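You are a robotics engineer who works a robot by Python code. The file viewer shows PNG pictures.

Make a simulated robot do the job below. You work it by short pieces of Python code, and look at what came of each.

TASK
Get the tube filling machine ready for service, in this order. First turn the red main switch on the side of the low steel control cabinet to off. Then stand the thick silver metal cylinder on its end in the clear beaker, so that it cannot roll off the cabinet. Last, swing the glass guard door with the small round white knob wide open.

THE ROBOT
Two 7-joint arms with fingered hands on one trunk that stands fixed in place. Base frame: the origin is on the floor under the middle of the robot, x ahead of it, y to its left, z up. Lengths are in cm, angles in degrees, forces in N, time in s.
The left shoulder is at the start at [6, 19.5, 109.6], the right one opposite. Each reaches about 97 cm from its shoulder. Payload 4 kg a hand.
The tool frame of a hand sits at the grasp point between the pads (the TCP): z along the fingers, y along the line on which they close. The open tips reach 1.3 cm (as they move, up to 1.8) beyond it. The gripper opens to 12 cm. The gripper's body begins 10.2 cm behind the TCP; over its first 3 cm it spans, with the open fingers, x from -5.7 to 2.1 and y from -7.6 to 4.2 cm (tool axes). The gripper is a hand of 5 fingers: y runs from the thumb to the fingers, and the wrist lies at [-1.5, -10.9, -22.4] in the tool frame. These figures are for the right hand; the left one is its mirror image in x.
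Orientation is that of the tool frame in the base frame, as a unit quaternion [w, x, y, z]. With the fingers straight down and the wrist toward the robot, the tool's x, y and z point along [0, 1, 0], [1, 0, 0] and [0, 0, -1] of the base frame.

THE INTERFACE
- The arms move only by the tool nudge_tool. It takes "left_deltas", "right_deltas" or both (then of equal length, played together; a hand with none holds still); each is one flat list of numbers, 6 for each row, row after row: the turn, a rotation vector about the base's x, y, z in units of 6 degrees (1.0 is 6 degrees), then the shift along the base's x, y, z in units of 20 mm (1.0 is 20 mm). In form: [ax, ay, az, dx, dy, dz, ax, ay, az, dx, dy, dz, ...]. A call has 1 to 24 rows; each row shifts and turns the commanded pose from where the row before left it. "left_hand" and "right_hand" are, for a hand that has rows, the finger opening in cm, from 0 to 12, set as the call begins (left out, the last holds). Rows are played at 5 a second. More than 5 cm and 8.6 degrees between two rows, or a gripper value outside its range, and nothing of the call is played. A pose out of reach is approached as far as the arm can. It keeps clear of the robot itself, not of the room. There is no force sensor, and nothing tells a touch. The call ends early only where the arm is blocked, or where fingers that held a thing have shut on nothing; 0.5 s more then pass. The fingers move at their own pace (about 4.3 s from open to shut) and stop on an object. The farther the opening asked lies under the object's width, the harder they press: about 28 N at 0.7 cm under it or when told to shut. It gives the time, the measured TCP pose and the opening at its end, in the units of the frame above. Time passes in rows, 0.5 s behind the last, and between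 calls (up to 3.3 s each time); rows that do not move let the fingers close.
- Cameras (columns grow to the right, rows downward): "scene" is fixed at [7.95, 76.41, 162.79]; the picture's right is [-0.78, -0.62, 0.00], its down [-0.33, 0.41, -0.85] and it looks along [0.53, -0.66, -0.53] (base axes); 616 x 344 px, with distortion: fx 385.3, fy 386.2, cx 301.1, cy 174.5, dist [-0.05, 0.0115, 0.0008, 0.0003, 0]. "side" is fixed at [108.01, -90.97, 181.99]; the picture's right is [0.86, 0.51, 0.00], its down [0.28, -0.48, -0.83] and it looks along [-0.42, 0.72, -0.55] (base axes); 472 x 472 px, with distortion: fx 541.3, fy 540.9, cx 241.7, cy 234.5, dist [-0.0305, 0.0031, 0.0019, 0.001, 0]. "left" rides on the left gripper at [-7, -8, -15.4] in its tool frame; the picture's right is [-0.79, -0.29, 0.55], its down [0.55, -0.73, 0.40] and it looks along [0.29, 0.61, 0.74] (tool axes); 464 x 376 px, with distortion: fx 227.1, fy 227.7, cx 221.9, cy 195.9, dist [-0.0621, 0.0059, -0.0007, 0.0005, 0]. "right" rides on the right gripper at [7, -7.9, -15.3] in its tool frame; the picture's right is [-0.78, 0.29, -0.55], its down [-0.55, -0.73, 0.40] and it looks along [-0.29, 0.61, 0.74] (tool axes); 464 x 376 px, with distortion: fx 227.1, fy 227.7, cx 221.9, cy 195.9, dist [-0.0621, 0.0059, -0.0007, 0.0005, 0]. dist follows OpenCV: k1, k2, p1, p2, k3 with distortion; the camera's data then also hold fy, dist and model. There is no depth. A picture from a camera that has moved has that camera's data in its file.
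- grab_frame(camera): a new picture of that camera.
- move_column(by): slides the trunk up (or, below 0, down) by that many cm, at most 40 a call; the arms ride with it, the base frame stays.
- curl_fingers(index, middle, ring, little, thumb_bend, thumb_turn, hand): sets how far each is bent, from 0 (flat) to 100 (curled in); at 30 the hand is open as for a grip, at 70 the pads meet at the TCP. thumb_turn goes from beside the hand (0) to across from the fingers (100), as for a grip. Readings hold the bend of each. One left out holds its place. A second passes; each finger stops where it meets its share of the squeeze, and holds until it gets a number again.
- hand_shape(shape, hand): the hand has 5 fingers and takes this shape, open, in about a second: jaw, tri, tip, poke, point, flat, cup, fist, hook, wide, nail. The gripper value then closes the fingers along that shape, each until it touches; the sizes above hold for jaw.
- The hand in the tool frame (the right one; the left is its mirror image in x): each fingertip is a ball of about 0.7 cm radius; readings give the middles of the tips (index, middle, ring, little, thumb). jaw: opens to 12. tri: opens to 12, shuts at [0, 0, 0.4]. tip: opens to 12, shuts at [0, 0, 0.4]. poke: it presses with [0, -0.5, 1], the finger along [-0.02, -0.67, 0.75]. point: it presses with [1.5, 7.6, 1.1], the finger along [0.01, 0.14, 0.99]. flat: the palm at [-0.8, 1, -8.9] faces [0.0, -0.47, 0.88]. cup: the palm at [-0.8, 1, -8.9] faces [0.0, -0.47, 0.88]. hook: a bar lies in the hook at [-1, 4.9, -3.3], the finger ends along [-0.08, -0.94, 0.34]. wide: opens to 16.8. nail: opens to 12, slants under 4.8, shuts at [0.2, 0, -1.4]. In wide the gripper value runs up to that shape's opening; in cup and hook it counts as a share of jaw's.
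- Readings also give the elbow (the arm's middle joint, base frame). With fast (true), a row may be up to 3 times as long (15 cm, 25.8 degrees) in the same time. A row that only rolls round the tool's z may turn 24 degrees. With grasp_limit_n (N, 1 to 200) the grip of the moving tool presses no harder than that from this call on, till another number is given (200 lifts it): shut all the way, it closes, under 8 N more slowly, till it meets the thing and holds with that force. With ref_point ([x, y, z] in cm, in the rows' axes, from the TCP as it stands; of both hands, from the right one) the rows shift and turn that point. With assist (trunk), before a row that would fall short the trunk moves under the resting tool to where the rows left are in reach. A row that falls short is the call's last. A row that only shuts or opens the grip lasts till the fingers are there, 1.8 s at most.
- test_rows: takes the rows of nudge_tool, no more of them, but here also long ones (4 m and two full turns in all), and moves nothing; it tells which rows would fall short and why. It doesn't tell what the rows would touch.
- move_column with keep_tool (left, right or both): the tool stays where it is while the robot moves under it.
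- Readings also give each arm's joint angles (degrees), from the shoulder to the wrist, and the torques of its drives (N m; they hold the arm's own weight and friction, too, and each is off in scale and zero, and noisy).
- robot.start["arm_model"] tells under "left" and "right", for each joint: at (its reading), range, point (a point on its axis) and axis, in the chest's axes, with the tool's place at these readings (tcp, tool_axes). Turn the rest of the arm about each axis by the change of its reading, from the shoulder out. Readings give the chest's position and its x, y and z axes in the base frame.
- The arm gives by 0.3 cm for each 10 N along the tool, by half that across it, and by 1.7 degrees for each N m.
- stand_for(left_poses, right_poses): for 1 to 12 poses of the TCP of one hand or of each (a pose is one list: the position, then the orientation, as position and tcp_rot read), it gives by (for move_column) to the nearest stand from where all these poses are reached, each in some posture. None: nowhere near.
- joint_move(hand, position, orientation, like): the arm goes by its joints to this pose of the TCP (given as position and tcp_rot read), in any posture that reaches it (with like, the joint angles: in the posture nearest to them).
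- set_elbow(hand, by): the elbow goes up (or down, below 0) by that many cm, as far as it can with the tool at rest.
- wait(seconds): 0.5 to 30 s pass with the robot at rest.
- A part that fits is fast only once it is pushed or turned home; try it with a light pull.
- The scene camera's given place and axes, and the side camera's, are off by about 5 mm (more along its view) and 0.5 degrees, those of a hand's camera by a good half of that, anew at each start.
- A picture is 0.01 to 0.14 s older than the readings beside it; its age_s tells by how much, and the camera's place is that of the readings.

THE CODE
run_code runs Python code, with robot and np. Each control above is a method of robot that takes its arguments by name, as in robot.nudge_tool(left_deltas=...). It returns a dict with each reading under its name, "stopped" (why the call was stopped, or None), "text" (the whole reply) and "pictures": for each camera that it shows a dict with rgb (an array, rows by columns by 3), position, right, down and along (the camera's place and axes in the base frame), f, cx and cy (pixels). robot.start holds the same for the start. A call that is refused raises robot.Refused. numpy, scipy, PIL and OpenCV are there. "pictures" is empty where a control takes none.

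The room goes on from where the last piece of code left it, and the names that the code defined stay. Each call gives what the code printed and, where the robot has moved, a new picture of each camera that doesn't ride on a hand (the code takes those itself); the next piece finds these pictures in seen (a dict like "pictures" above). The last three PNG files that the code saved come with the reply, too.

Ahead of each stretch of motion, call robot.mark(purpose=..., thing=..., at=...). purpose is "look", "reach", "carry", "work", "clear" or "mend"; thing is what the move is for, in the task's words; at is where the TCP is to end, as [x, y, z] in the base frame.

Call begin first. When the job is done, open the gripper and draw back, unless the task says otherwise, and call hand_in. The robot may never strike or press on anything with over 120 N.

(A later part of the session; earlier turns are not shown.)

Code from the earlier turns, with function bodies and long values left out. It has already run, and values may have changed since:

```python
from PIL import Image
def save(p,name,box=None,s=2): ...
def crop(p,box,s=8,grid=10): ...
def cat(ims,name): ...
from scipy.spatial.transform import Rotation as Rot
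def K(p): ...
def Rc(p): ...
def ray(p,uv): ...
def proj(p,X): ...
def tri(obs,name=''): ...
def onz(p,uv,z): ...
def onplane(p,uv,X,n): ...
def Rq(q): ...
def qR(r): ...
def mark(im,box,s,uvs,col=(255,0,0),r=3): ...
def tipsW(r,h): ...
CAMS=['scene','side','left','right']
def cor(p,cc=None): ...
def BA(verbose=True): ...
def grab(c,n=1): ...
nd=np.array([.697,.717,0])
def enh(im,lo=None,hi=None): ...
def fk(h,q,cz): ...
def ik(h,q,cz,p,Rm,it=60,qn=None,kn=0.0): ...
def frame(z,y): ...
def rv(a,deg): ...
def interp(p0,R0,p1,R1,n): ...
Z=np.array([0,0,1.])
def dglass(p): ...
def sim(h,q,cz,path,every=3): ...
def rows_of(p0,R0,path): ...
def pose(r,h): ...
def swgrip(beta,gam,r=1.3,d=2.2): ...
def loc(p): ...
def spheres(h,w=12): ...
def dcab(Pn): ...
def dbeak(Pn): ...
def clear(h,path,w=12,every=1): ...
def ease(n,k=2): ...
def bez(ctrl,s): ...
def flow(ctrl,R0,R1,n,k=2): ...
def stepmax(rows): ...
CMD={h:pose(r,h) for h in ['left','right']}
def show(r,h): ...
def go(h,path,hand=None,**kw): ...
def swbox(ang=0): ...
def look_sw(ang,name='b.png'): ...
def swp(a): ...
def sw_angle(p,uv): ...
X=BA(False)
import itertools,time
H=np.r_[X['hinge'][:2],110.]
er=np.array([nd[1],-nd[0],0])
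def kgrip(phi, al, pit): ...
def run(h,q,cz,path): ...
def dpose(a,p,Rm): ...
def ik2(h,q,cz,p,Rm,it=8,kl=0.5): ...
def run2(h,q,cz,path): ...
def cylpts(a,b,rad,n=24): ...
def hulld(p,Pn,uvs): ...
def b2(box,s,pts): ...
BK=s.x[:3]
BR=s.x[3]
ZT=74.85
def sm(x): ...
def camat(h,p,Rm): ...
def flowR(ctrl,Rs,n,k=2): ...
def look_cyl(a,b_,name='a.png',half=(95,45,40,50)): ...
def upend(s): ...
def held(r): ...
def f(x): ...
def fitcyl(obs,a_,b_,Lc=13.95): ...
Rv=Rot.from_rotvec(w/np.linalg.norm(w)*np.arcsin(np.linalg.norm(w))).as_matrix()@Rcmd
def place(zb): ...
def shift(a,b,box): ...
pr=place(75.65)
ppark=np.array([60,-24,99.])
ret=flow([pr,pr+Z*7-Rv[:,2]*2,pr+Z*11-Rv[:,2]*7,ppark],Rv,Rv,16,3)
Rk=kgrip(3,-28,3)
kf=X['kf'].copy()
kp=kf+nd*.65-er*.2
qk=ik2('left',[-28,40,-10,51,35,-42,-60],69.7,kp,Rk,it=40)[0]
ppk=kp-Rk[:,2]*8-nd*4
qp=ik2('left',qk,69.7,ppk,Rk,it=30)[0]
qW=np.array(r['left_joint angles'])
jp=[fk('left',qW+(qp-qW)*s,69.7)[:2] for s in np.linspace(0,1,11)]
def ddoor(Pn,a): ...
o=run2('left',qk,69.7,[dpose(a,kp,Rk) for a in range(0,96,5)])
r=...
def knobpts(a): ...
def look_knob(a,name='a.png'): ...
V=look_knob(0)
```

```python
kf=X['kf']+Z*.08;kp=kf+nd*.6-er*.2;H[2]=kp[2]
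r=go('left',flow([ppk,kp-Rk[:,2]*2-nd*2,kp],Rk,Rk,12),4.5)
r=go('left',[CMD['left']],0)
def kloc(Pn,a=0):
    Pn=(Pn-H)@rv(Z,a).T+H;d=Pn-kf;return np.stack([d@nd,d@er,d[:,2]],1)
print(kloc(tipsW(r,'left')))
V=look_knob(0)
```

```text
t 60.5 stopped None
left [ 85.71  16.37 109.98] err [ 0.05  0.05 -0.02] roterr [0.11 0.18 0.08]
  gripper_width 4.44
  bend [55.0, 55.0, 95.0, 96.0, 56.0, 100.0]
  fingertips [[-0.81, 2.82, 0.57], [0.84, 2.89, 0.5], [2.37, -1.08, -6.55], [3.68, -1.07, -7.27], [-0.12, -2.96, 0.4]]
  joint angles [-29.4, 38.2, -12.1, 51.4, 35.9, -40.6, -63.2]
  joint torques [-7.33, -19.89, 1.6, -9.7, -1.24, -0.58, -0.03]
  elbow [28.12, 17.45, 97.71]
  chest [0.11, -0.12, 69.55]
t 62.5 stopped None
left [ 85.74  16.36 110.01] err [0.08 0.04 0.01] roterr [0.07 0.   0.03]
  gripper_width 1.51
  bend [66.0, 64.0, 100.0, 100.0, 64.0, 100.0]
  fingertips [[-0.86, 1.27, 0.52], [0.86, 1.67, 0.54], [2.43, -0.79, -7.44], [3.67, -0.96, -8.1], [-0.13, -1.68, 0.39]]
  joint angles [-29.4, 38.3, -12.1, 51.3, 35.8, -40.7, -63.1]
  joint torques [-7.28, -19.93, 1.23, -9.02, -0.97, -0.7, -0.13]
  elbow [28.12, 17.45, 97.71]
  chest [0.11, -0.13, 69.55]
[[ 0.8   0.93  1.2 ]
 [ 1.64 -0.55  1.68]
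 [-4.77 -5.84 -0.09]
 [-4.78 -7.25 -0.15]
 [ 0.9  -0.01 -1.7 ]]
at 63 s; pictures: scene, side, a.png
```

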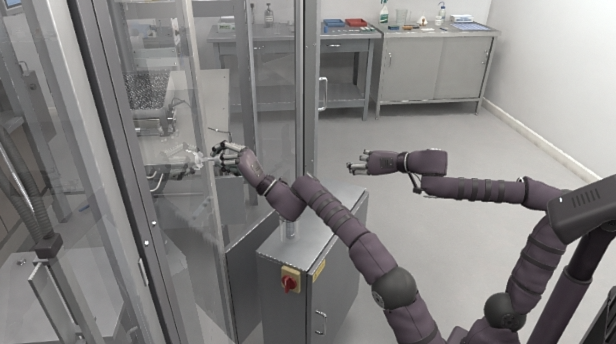

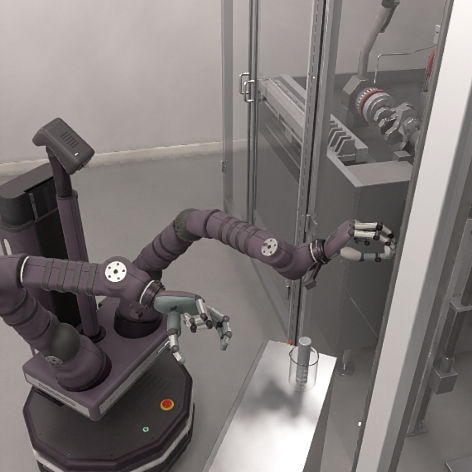

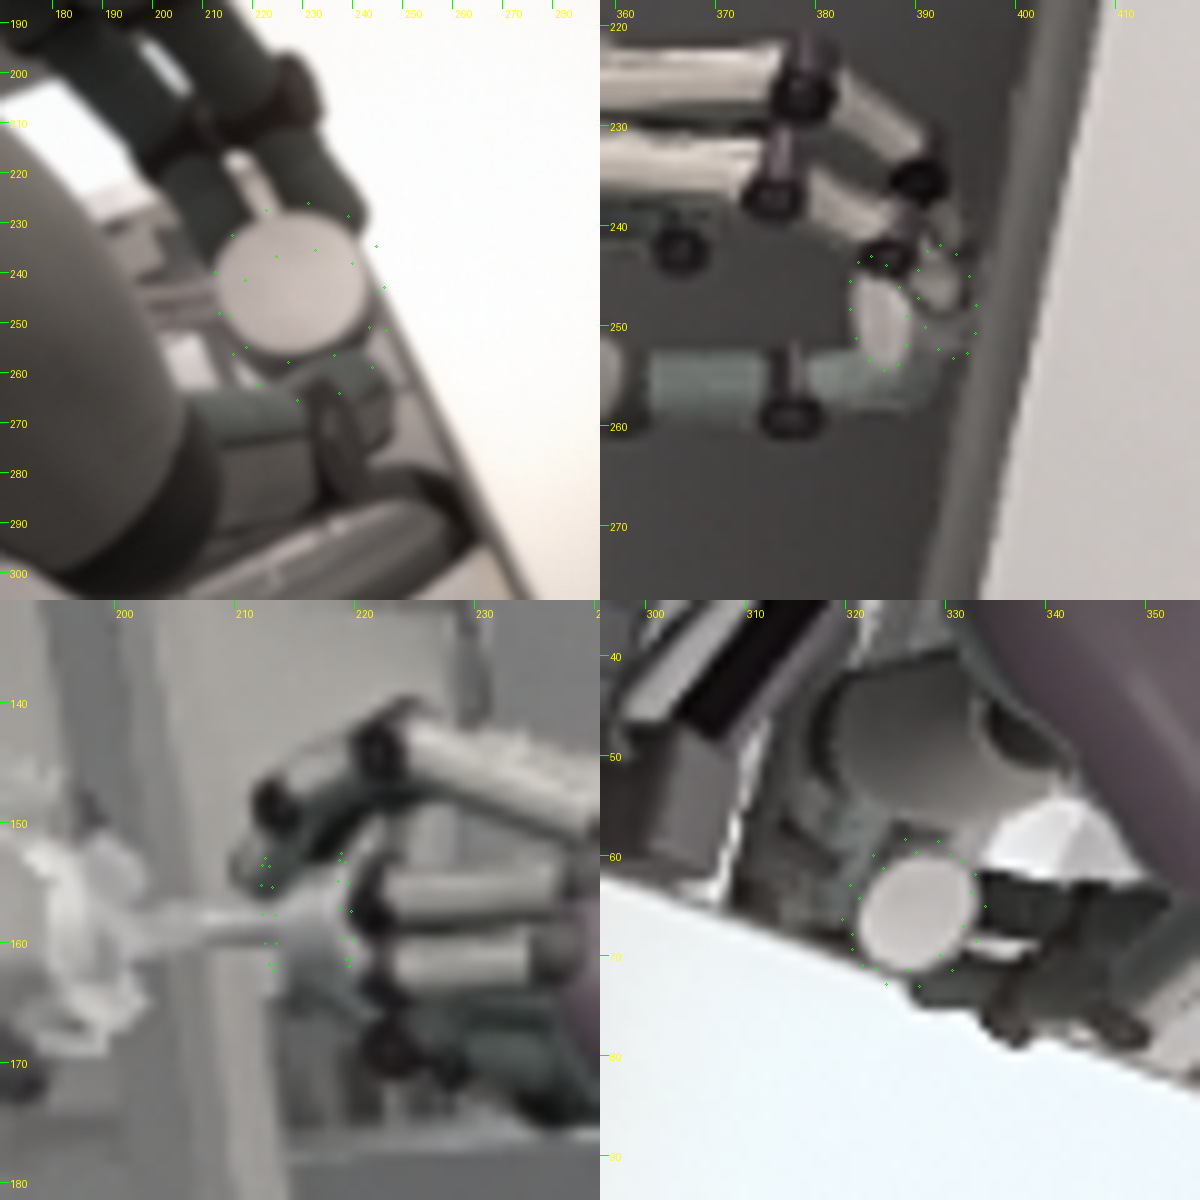

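```python
V0=V;r0=r
robot.mark(purpose='work',thing='glass guard door',at=dpose(88,kp,Rk)[0].round(1).tolist())
r=go('left',[dpose(a,kp,Rk) for a in (.4,1.2,2.5,4.3,6.5,8.8,10.8,12)])
print(kloc(tipsW(r,'left'),12))
V=look_knob(12);print(shift(V0['left'],V['left'],(210,225,238,260)))
def doorpts(a,rad): 
    e=rv(Z,-a)@er;return np.array([np.r_[(H+e*rad)[:2],z] for z in np.arange(80,140,4)])
def look_door(a,V):
    b=(120,0,472,420);im=mark(enh(crop(V['side'],b,3,20),30,200),b,3,proj(cor(V['side']),doorpts(a,56)),(0,255,0),1);im.save('b.png')
    b=(100,0,616,344);im=mark(enh(crop(V['scene'],b,3,20),30,220),b,3,proj(cor(V['scene']),doorpts(a,56)),(0,255,0),1);im.save('c.png')
look_door(12,V)
```

```text
t 64.8 stopped None
left [ 76.72   9.55 109.97] err [-0.01 -0.05 -0.03] roterr [ 0.27  0.01 -0.09]
  gripper_width 1.41
  bend [66.0, 64.0, 100.0, 100.0, 63.0, 100.0]
  fingertips [[-0.72, 1.32, 0.5], [0.82, 1.52, 0.4], [2.4, -0.65, -7.84], [3.83, -0.68, -8.36], [-0.06, -1.68, 0.28]]
  joint angles [-37.0, 21.9, -9.7, 79.1, 25.5, -46.0, -52.7]
  joint torques [-5.81, -17.03, 2.19, -10.82, -1.26, -1.15, -0.12]
  elbow [19.69, 21.39, 102.41]
  chest [0.1, -0.13, 69.54]
[[ 0.72  0.81  1.21]
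 [ 1.37 -0.58  1.5 ]
 [-5.24 -5.99  0.05]
 [-5.03 -7.49  0.13]
 [ 0.71 -0.12 -1.72]]
(array([0.88, 0.  ]), 0.9)
at 65 s; pictures: scene, side, a.png, b.png, c.png
```

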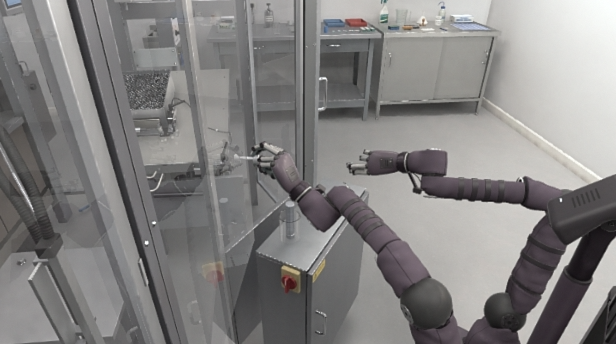

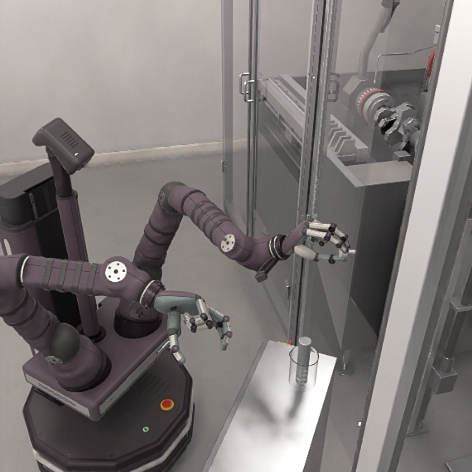

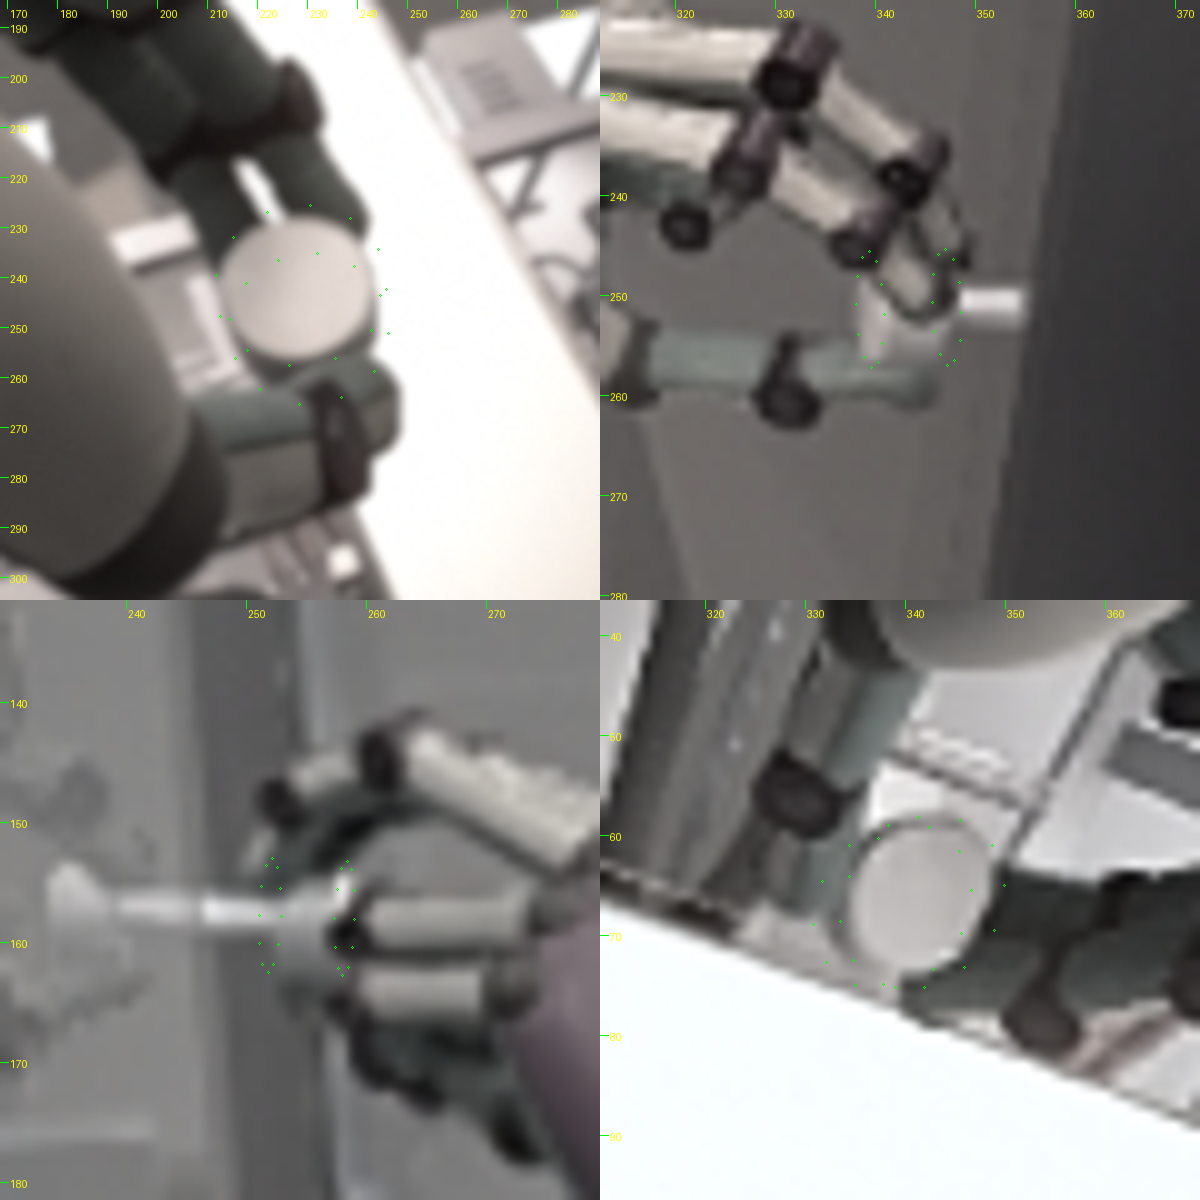

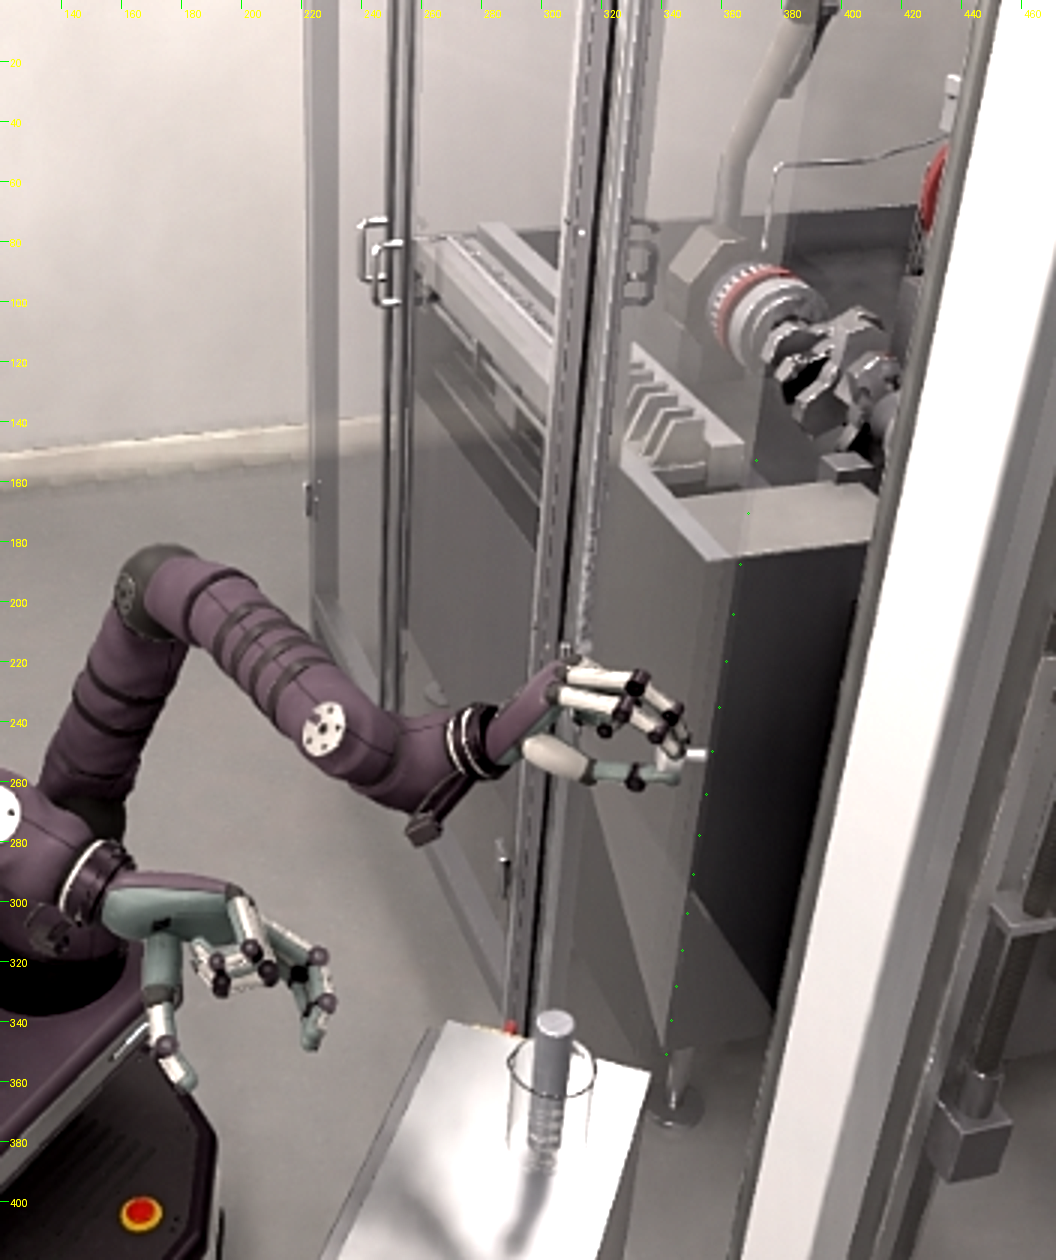

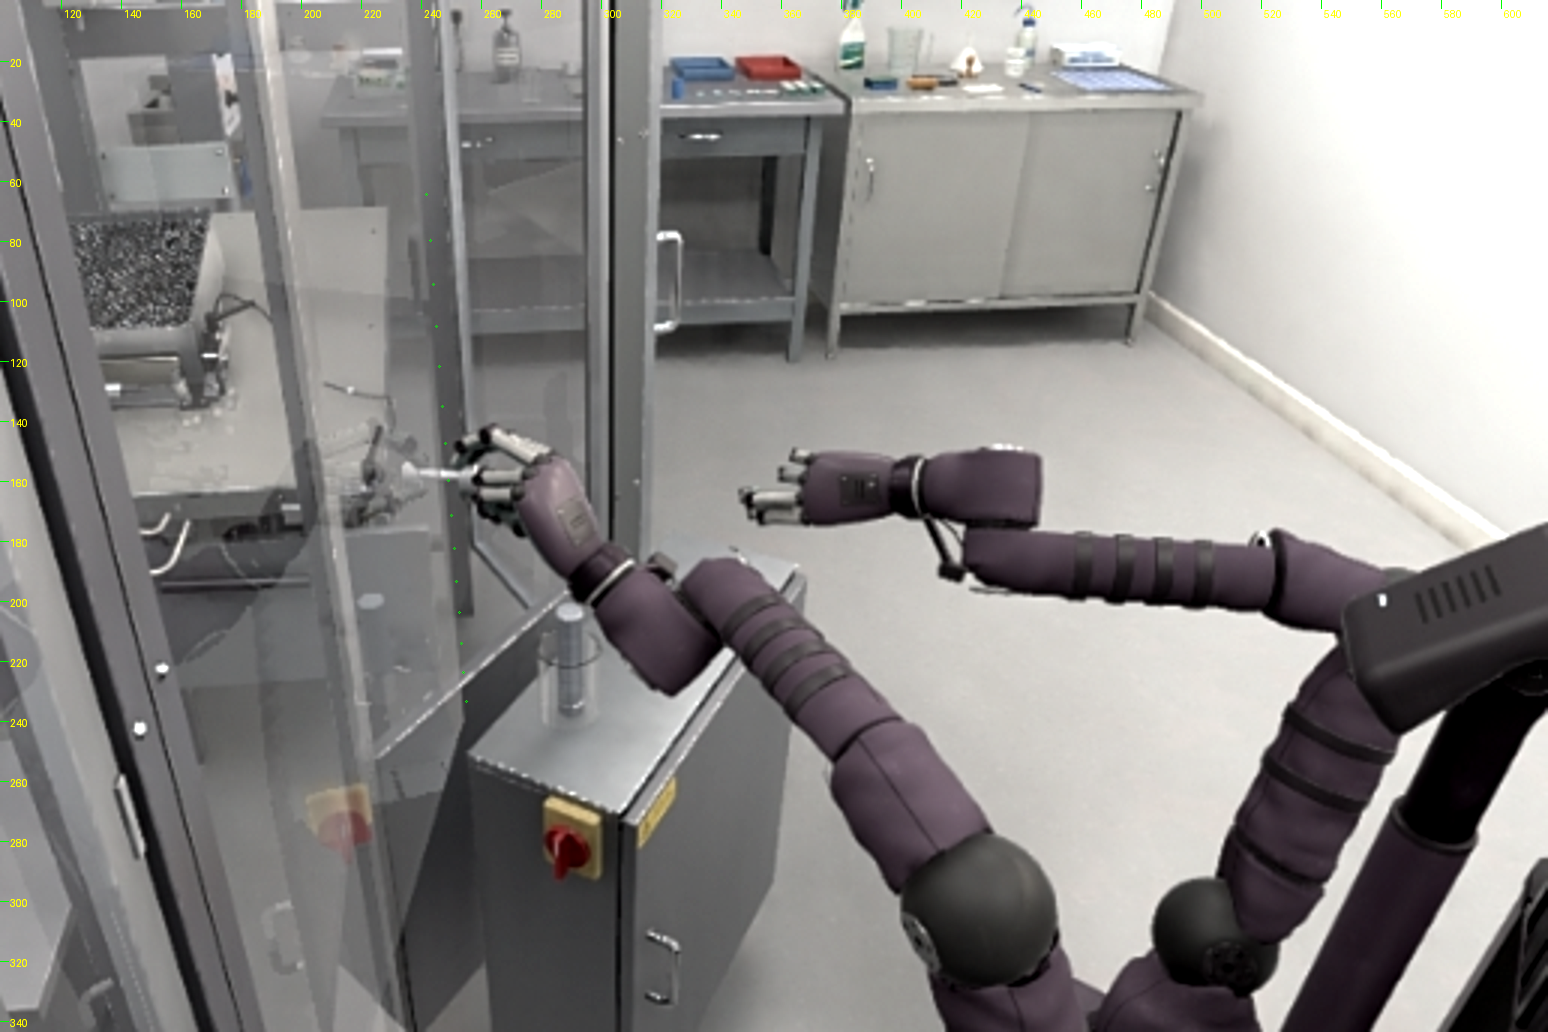

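```python
c=tri([(cor(V['scene']),(254.3,239.5)),(cor(V['side']),(340.7,350.5))]);print(np.linalg.norm((c-H)[:2]),np.linalg.norm((BK-H)[:2])-3.65)
cat([enh(crop(grab('scene',8),(230,205,275,260),12),40,150),enh(crop(grab('side',8),(315,315,360,370),12),60,130)],'a.png')
pth=[dpose(12+38*s,kp,Rk) for s in ease(16,3)]
print(robot.test_rows(left_deltas=rows_of(*CMD['left'],[dpose(a,kp,Rk) for a in range(16,93,4)]))['text'])
```

```text
[79.68 10.22 78.6 ] [array([-0.3, -0.1]), array([-0.5,  0.1])]
54.48933138081875 58.3395648970797
every row is in reach
left fingertips at the last pose, as now bent (base frame): [[8.3, 19.6, 111.2], [9.8, 20.0, 111.6], [9.1, 28.6, 110.1], [10.3, 29.6, 110.1], [9.0, 20.3, 108.4]]
at 65 s; pictures: scene, side, a.png
```

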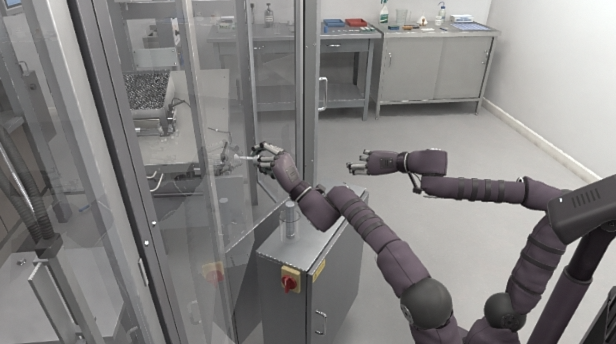

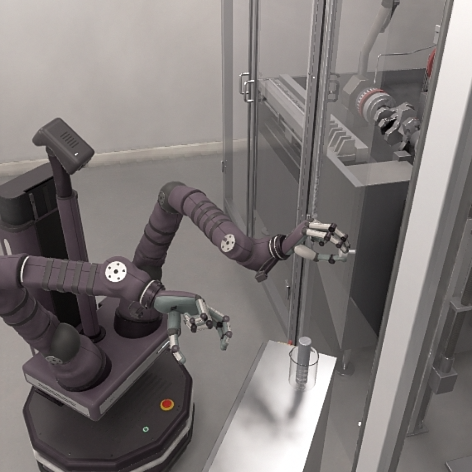

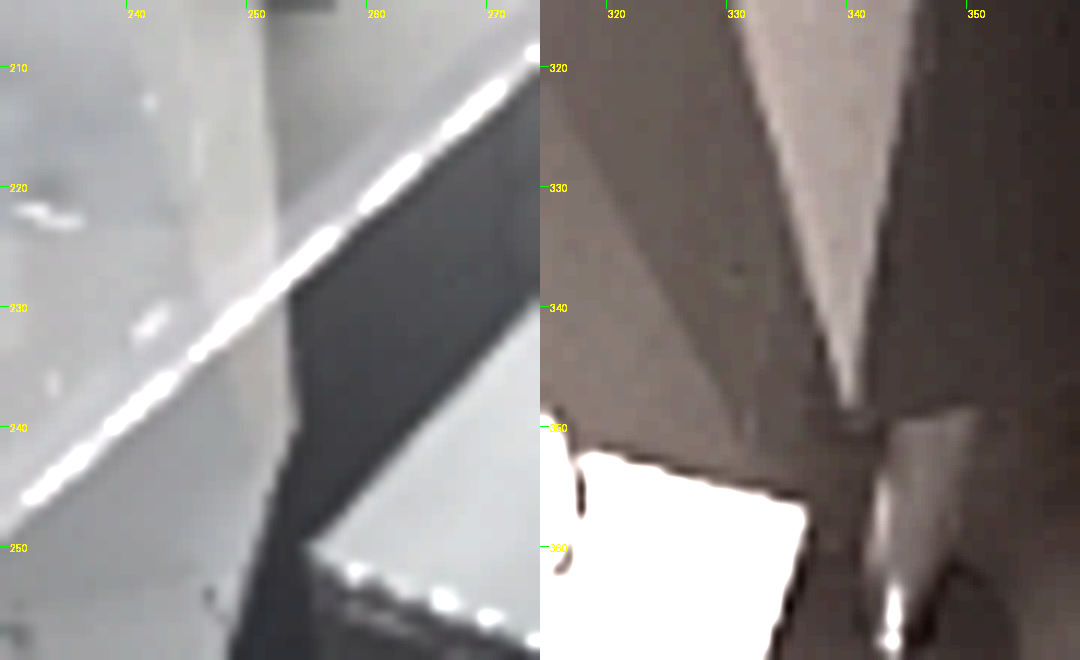

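```python
r=go('left',pth)
print(kloc(tipsW(r,'left'),50))
V=look_knob(50);print(shift(V0['left'],V['left'],(210,225,238,260)))
```

```text
t 68.5 stopped None
left [ 42.75   2.21 109.9 ] err [ 0.06 -0.19 -0.1 ] roterr [-0.15 -0.14 -0.07]
  gripper_width 1.42
  bend [66.0, 64.0, 100.0, 100.0, 63.0, 100.0]
  fingertips [[-0.72, 1.32, 0.5], [0.92, 1.65, 0.51], [2.4, -0.65, -7.84], [3.73, -0.69, -8.4], [-0.01, -1.59, 0.28]]
  joint angles [-50.0, -27.7, 2.0, 128.3, 18.1, -32.5, -38.7]
  joint torques [1.53, -1.85, 0.35, -10.88, -0.8, -2.08, -0.3]
  elbow [-2.64, 39.95, 97.06]
  chest [0.06, -0.09, 69.39]
[[ 0.83  0.95  1.15]
 [ 1.62 -0.46  1.55]
 [-5.14 -5.84 -0.06]
 [-5.01 -7.27  0.  ]
 [ 0.84  0.01 -1.7 ]]
(array([-0.5 , -0.38]), 0.9)
at 68 s; pictures: scene, side, a.png
```

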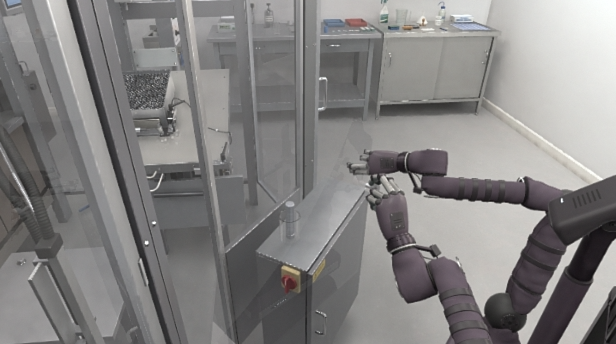

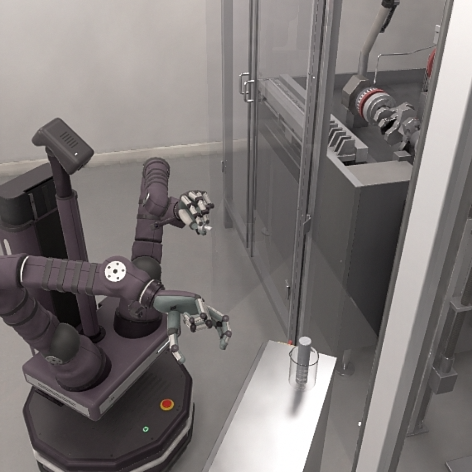

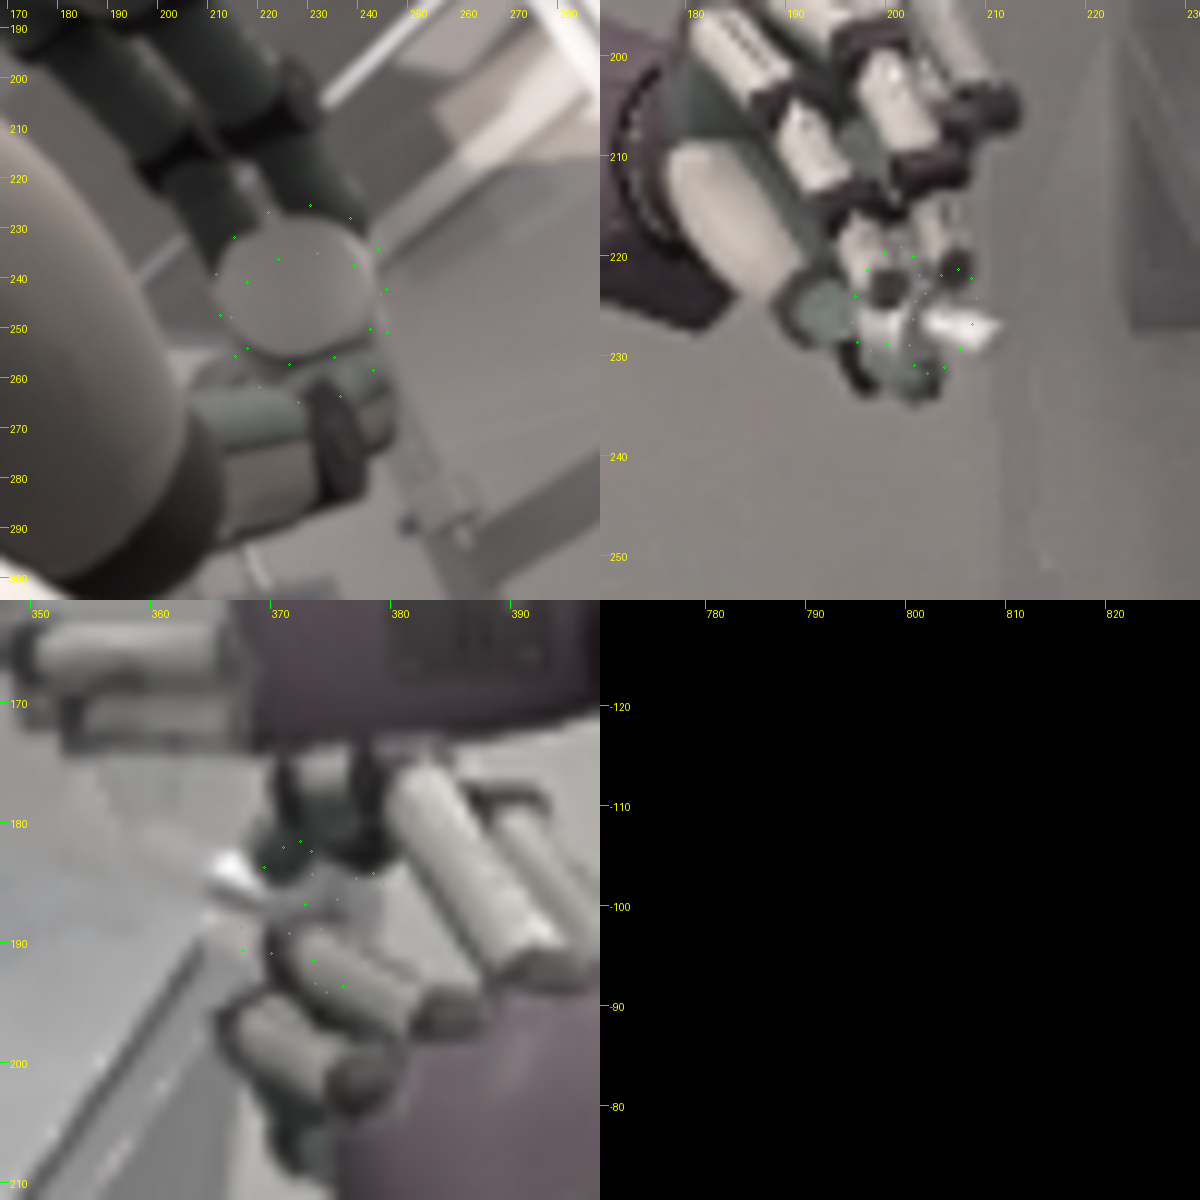

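```python
r=go('left',[dpose(50+25*s,kp,Rk) for s in ease(13,3)])
print(kloc(tipsW(r,'left'),75))
V=look_knob(75);print(shift(V0['left'],V['left'],(210,225,238,260)))
def dooredge(a):
    e=rv(Z,-a)@er;return np.array([np.r_[(H+e*54.5)[:2],z] for z in np.arange(78.8,140,3)]+[np.r_[(H+e*u)[:2],78.8] for u in np.arange(0,54,2)])
b=(40,110,260,350);im=crop(V['side'],b,4,20);mark(im,b,4,proj(cor(V['side']),dooredge(75)),(0,255,0),1);mark(im,b,4,proj(cor(V['side']),dooredge(90)),(255,0,0),1);mark(im,b,4,proj(cor(V['side']),[[6,19.5,69.4]]),(255,255,0),3);im.save('b.png')
```

```text
t 71.6 stopped None
left [ 20.78  10.07 109.96] err [-0.12 -0.07 -0.04] roterr [-0.01 -0.08 -0.07]
  gripper_width 1.42
  bend [66.0, 64.0, 100.0, 100.0, 63.0, 100.0]
  fingertips [[-0.72, 1.32, 0.5], [0.92, 1.65, 0.51], [2.4, -0.65, -7.84], [3.73, -0.69, -8.4], [-0.01, -1.59, 0.28]]
  joint angles [-57.3, -64.6, 5.6, 133.3, 20.0, 6.3, -27.9]
  joint torques [1.61, 9.45, 0.36, -8.03, -0.97, -1.56, -0.28]
  elbow [-10.69, 49.69, 78.37]
  chest [0.09, 0.02, 69.55]
[[ 0.69  0.89  1.21]
 [ 1.49 -0.52  1.61]
 [-5.28 -5.9   0.02]
 [-5.15 -7.34  0.09]
 [ 0.7  -0.06 -1.64]]
(array([10.12,  5.  ]), 0.51)
at 72 s; pictures: scene, side, a.png, b.png
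```

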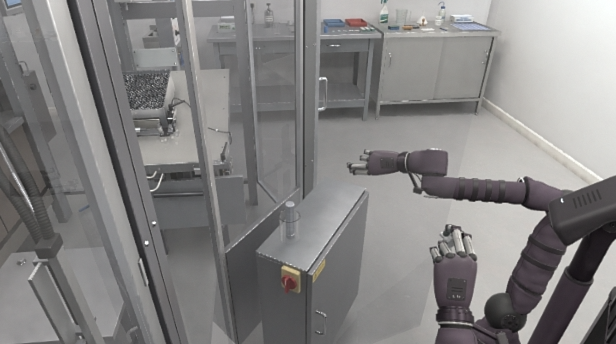

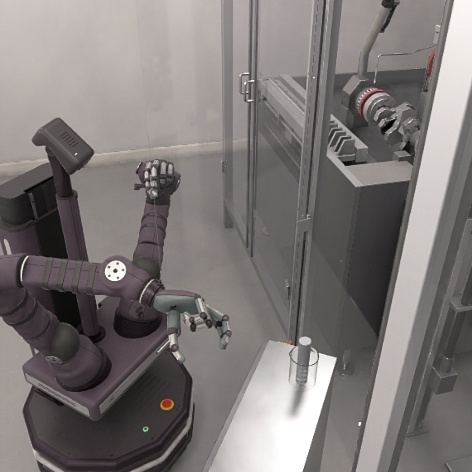

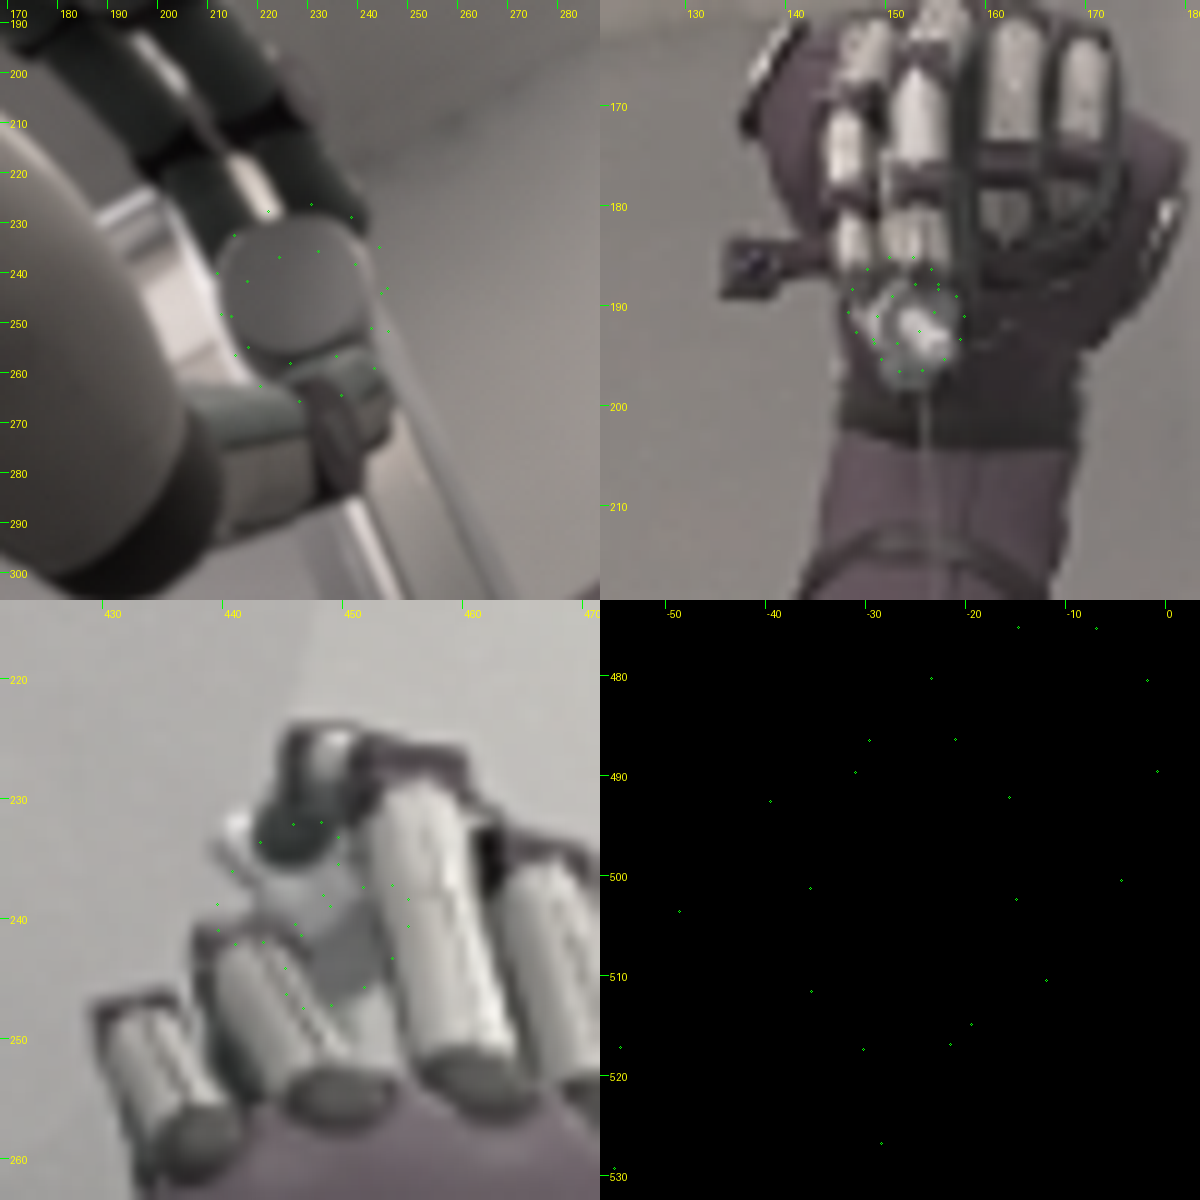

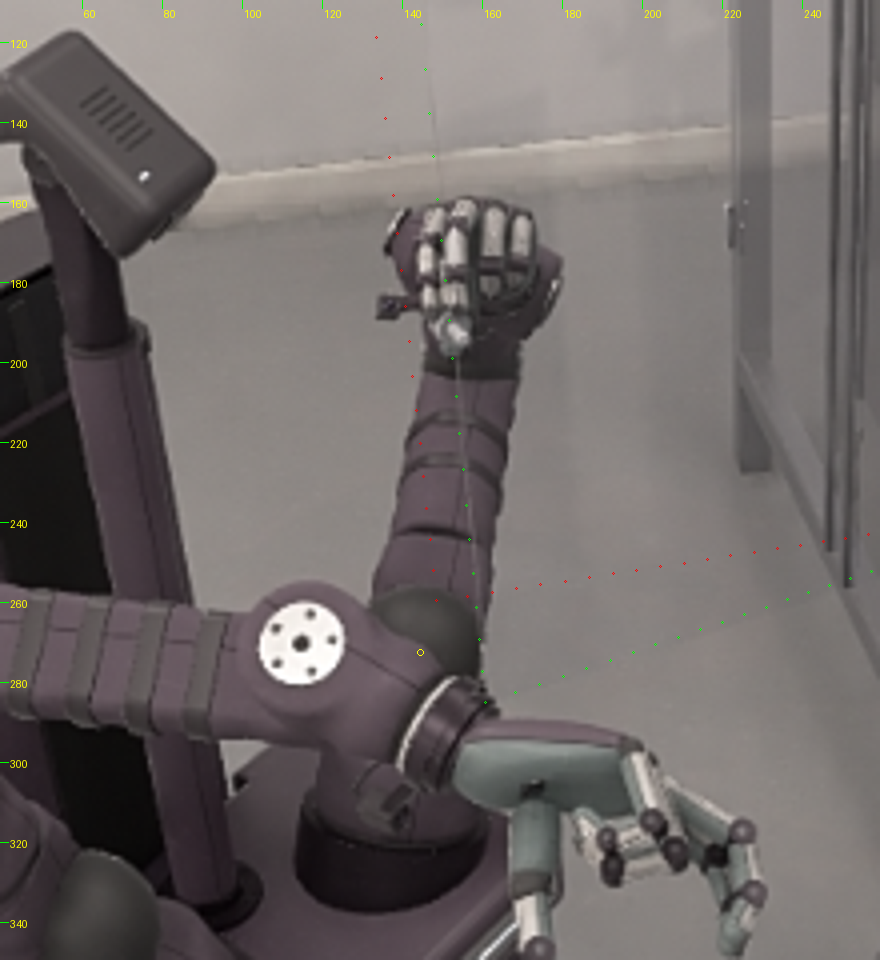

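```python
r=go('left',[dpose(a,kp,Rk) for a in (75.7,77,78.8,80.8,82.8,84.7,86.4,87.9,89.1,90,90.7)])
print(kloc(tipsW(r,'left'),90.7))
V=look_knob(90.7)
```

```text
t 74.2 stopped None
left [  9.55  19.53 110.1 ] err [-0.15  0.02  0.1 ] roterr [-0.28 -0.11 -0.01]
  gripper_width 1.45
  bend [66.0, 64.0, 100.0, 100.0, 63.0, 100.0]
  fingertips [[-0.71, 1.3, 0.34], [0.92, 1.65, 0.51], [2.4, -0.65, -7.84], [3.73, -0.69, -8.4], [0.06, -1.56, 0.3]]
  joint angles [-61.8, -78.8, 3.7, 122.8, 23.8, 33.8, -21.8]
  joint torques [1.26, 14.82, 0.17, -5.33, -0.69, -1.36, -0.28]
  elbow [-10.21, 50.98, 69.34]
  chest [0.02, 0.03, 69.7]
[[ 0.5   0.77  1.34]
 [ 1.42 -0.56  1.75]
 [-5.34 -5.93  0.13]
 [-5.21 -7.36  0.19]
 [ 0.7  -0.14 -1.47]]
at 74 s; pictures: scene, side, a.png
```

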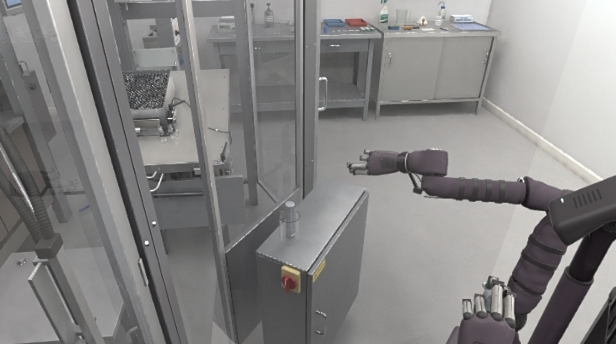

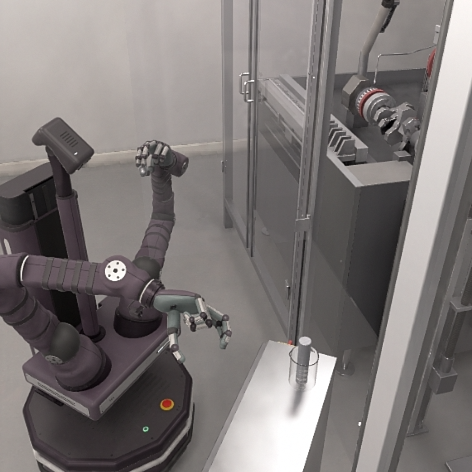

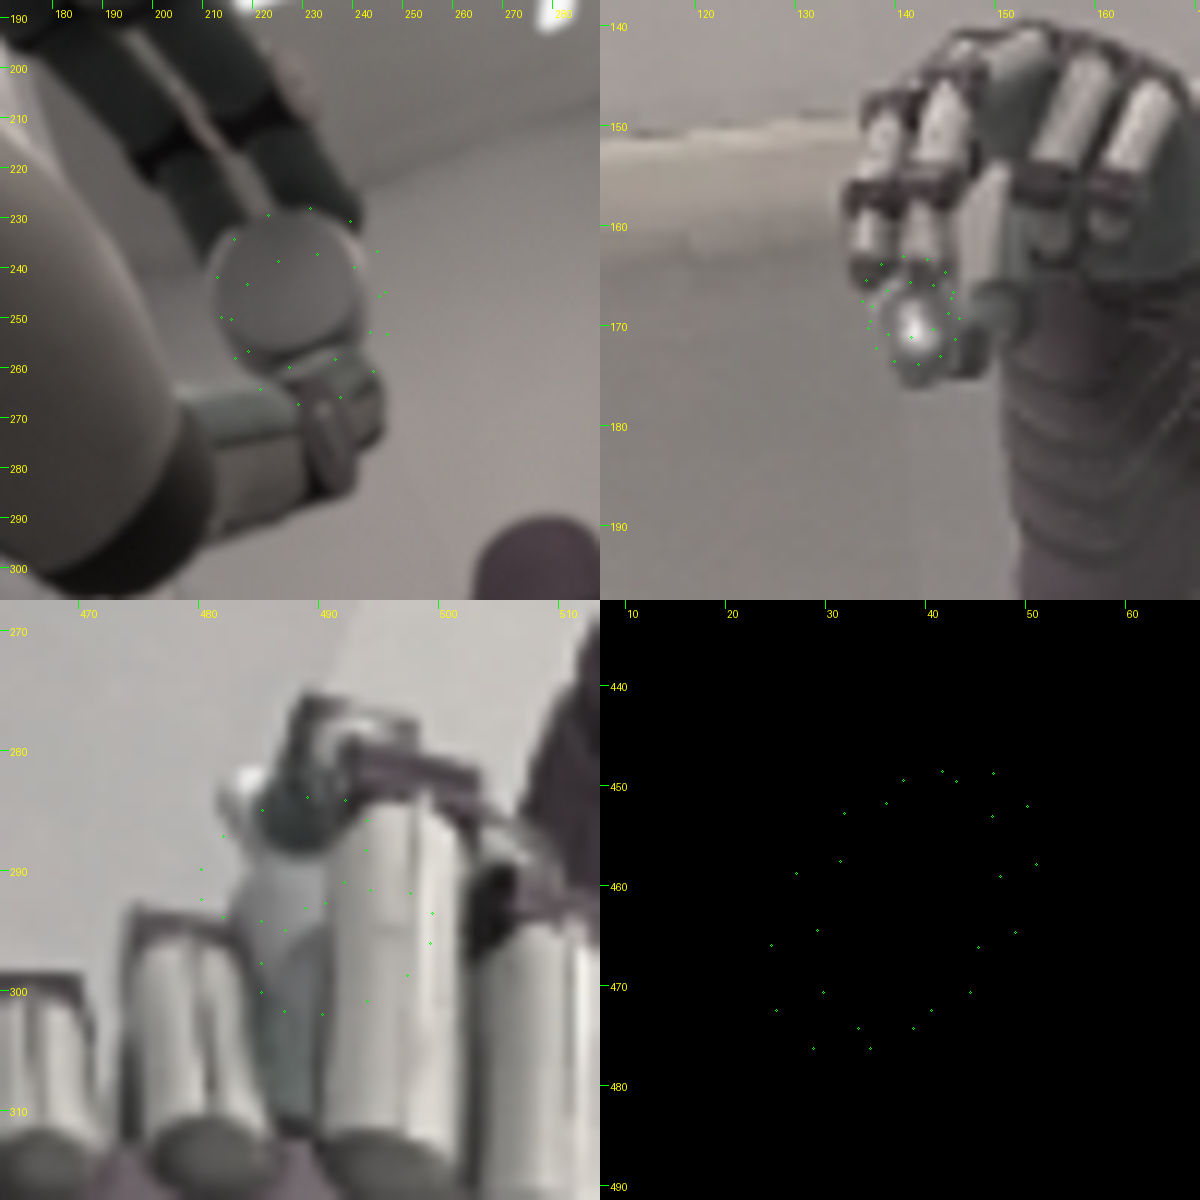

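```python
pe,Re=CMD['left'];en=-(rv(Z,-90.7)@nd)
pend=pe+en*11-Re[:,2]*2+Z*6
ret=flow([pe,pe+en*5,pend],Re,Re,9)
o=run2('left',r['left_joint angles'],69.7,ret);print(len(o),[x[0][1].round(0) for x in o],o[-1][0],o[-1][2][3])
t=robot.test_rows(left_deltas=rows_of(pe,Re,ret))['text'];print(t)
if t.startswith('every row'):
    robot.mark(purpose='clear',thing='glass guard door',at=pend.round(1).tolist())
    r=go('left',[CMD['left']]*4+ret,9)
    V=look_knob(90.7)
```

```text
9 [np.float64(-79.0), np.float64(-80.0), np.float64(-80.0), np.float64(-80.0), np.float64(-79.0), np.float64(-78.0), np.float64(-77.0), np.float64(-76.0), np.float64(-75.0)] [-55.71 -74.78   5.86  98.34  22.13  52.84 -11.9 ] [-12.91  49.27  72.53]
every row is in reach
left fingertips at the last pose, as now bent (base frame): [[0.7, 28.4, 117.4], [2.4, 28.8, 117.7], [1.3, 37.3, 116.3], [2.5, 38.3, 116.4], [1.6, 29.0, 114.5]]
t 79.1 stopped None
left [  1.28  29.27 116.22] err [-0.04  0.1   0.07] roterr [ 0.05 -0.14  0.07]
  gripper_width 8.91
  bend [40.0, 40.0, 95.0, 96.0, 41.0, 99.0]
  fingertips [[-0.81, 5.17, 0.52], [0.87, 5.25, 0.55], [2.5, -1.0, -6.59], [3.71, -1.16, -7.3], [-0.01, -5.36, 0.35]]
  joint angles [-56.8, -74.6, 6.6, 98.4, 20.6, 52.3, -10.9]
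  joint torques [2.44, 18.02, 1.9, -1.29, 0.27, -1.27, -0.14]
  elbow [-12.24, 49.53, 72.37]
  chest [0.02, 0.05, 69.69]
at 79 s; pictures: scene, side, a.png
```

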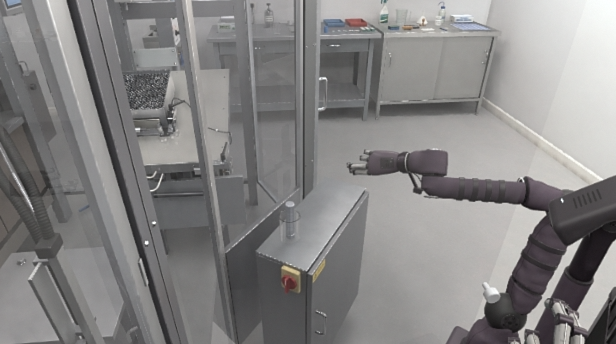

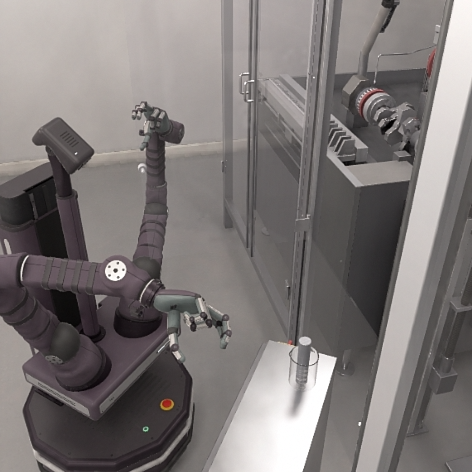

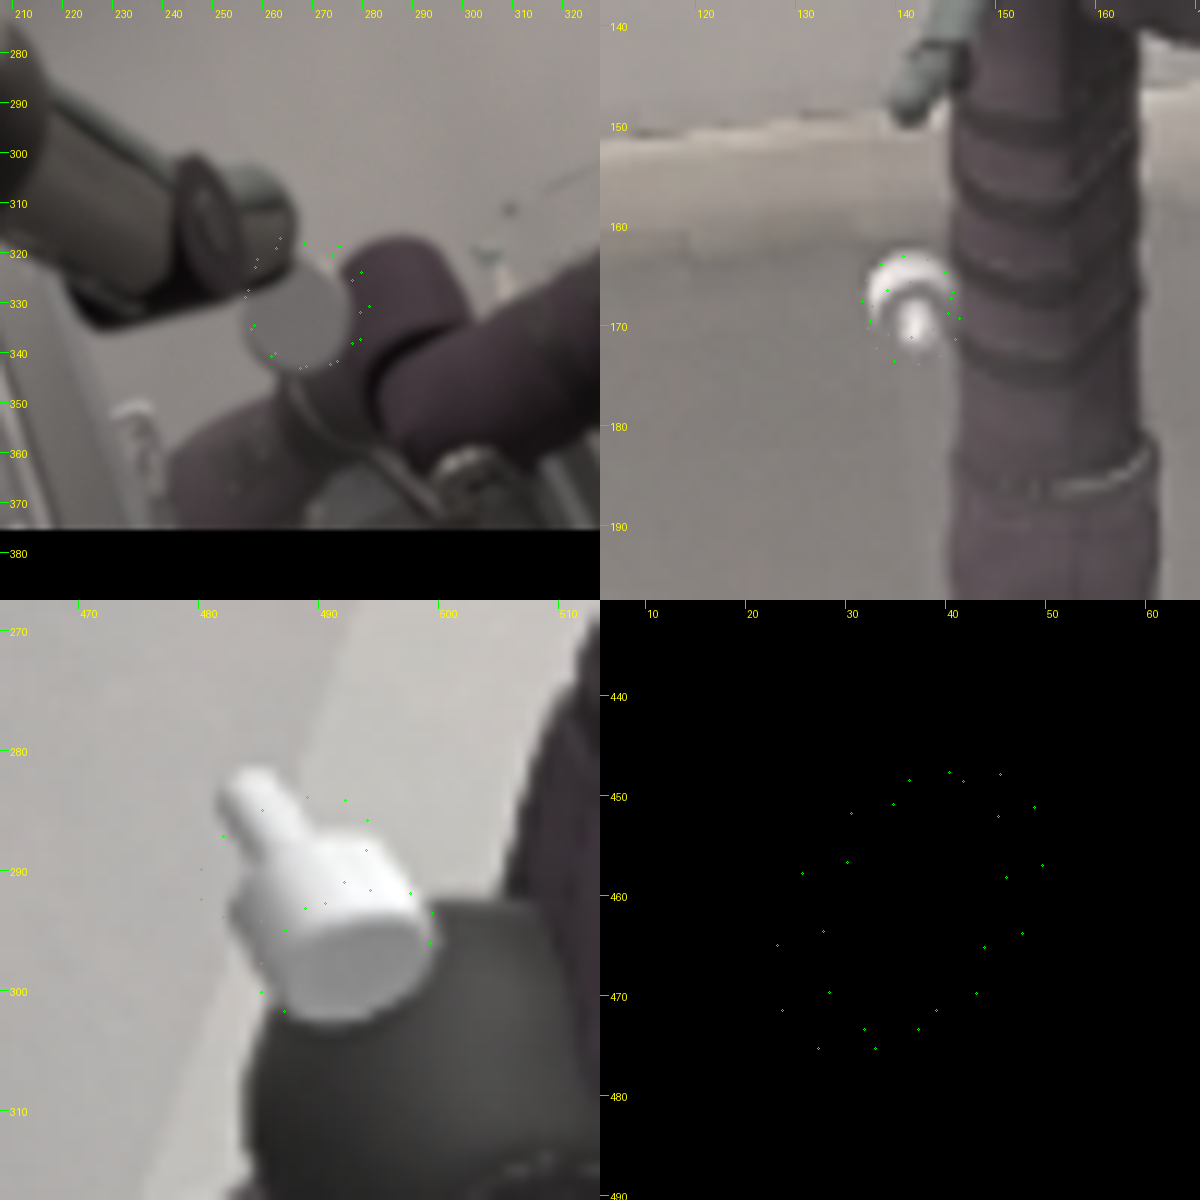

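```python
Vf={c:grab(c,5) for c in ['scene','side']}
print(shift(V['scene'],Vf['scene'],(478,278,503,305)))
b=(245,185,335,300);b1=(275,325,335,400)
cat([crop(Vf['scene'],b,7),mark(crop(Vf['side'],b1,10),b1,10,proj(cor(Vf['side']),cylpts(BK,np.r_[BK[:2],ZT],BR,20)),(255,0,0),1)],'a.png')
```

```text
(array([0., 0.]), 1.0)
at 79 s; pictures: a.png
```

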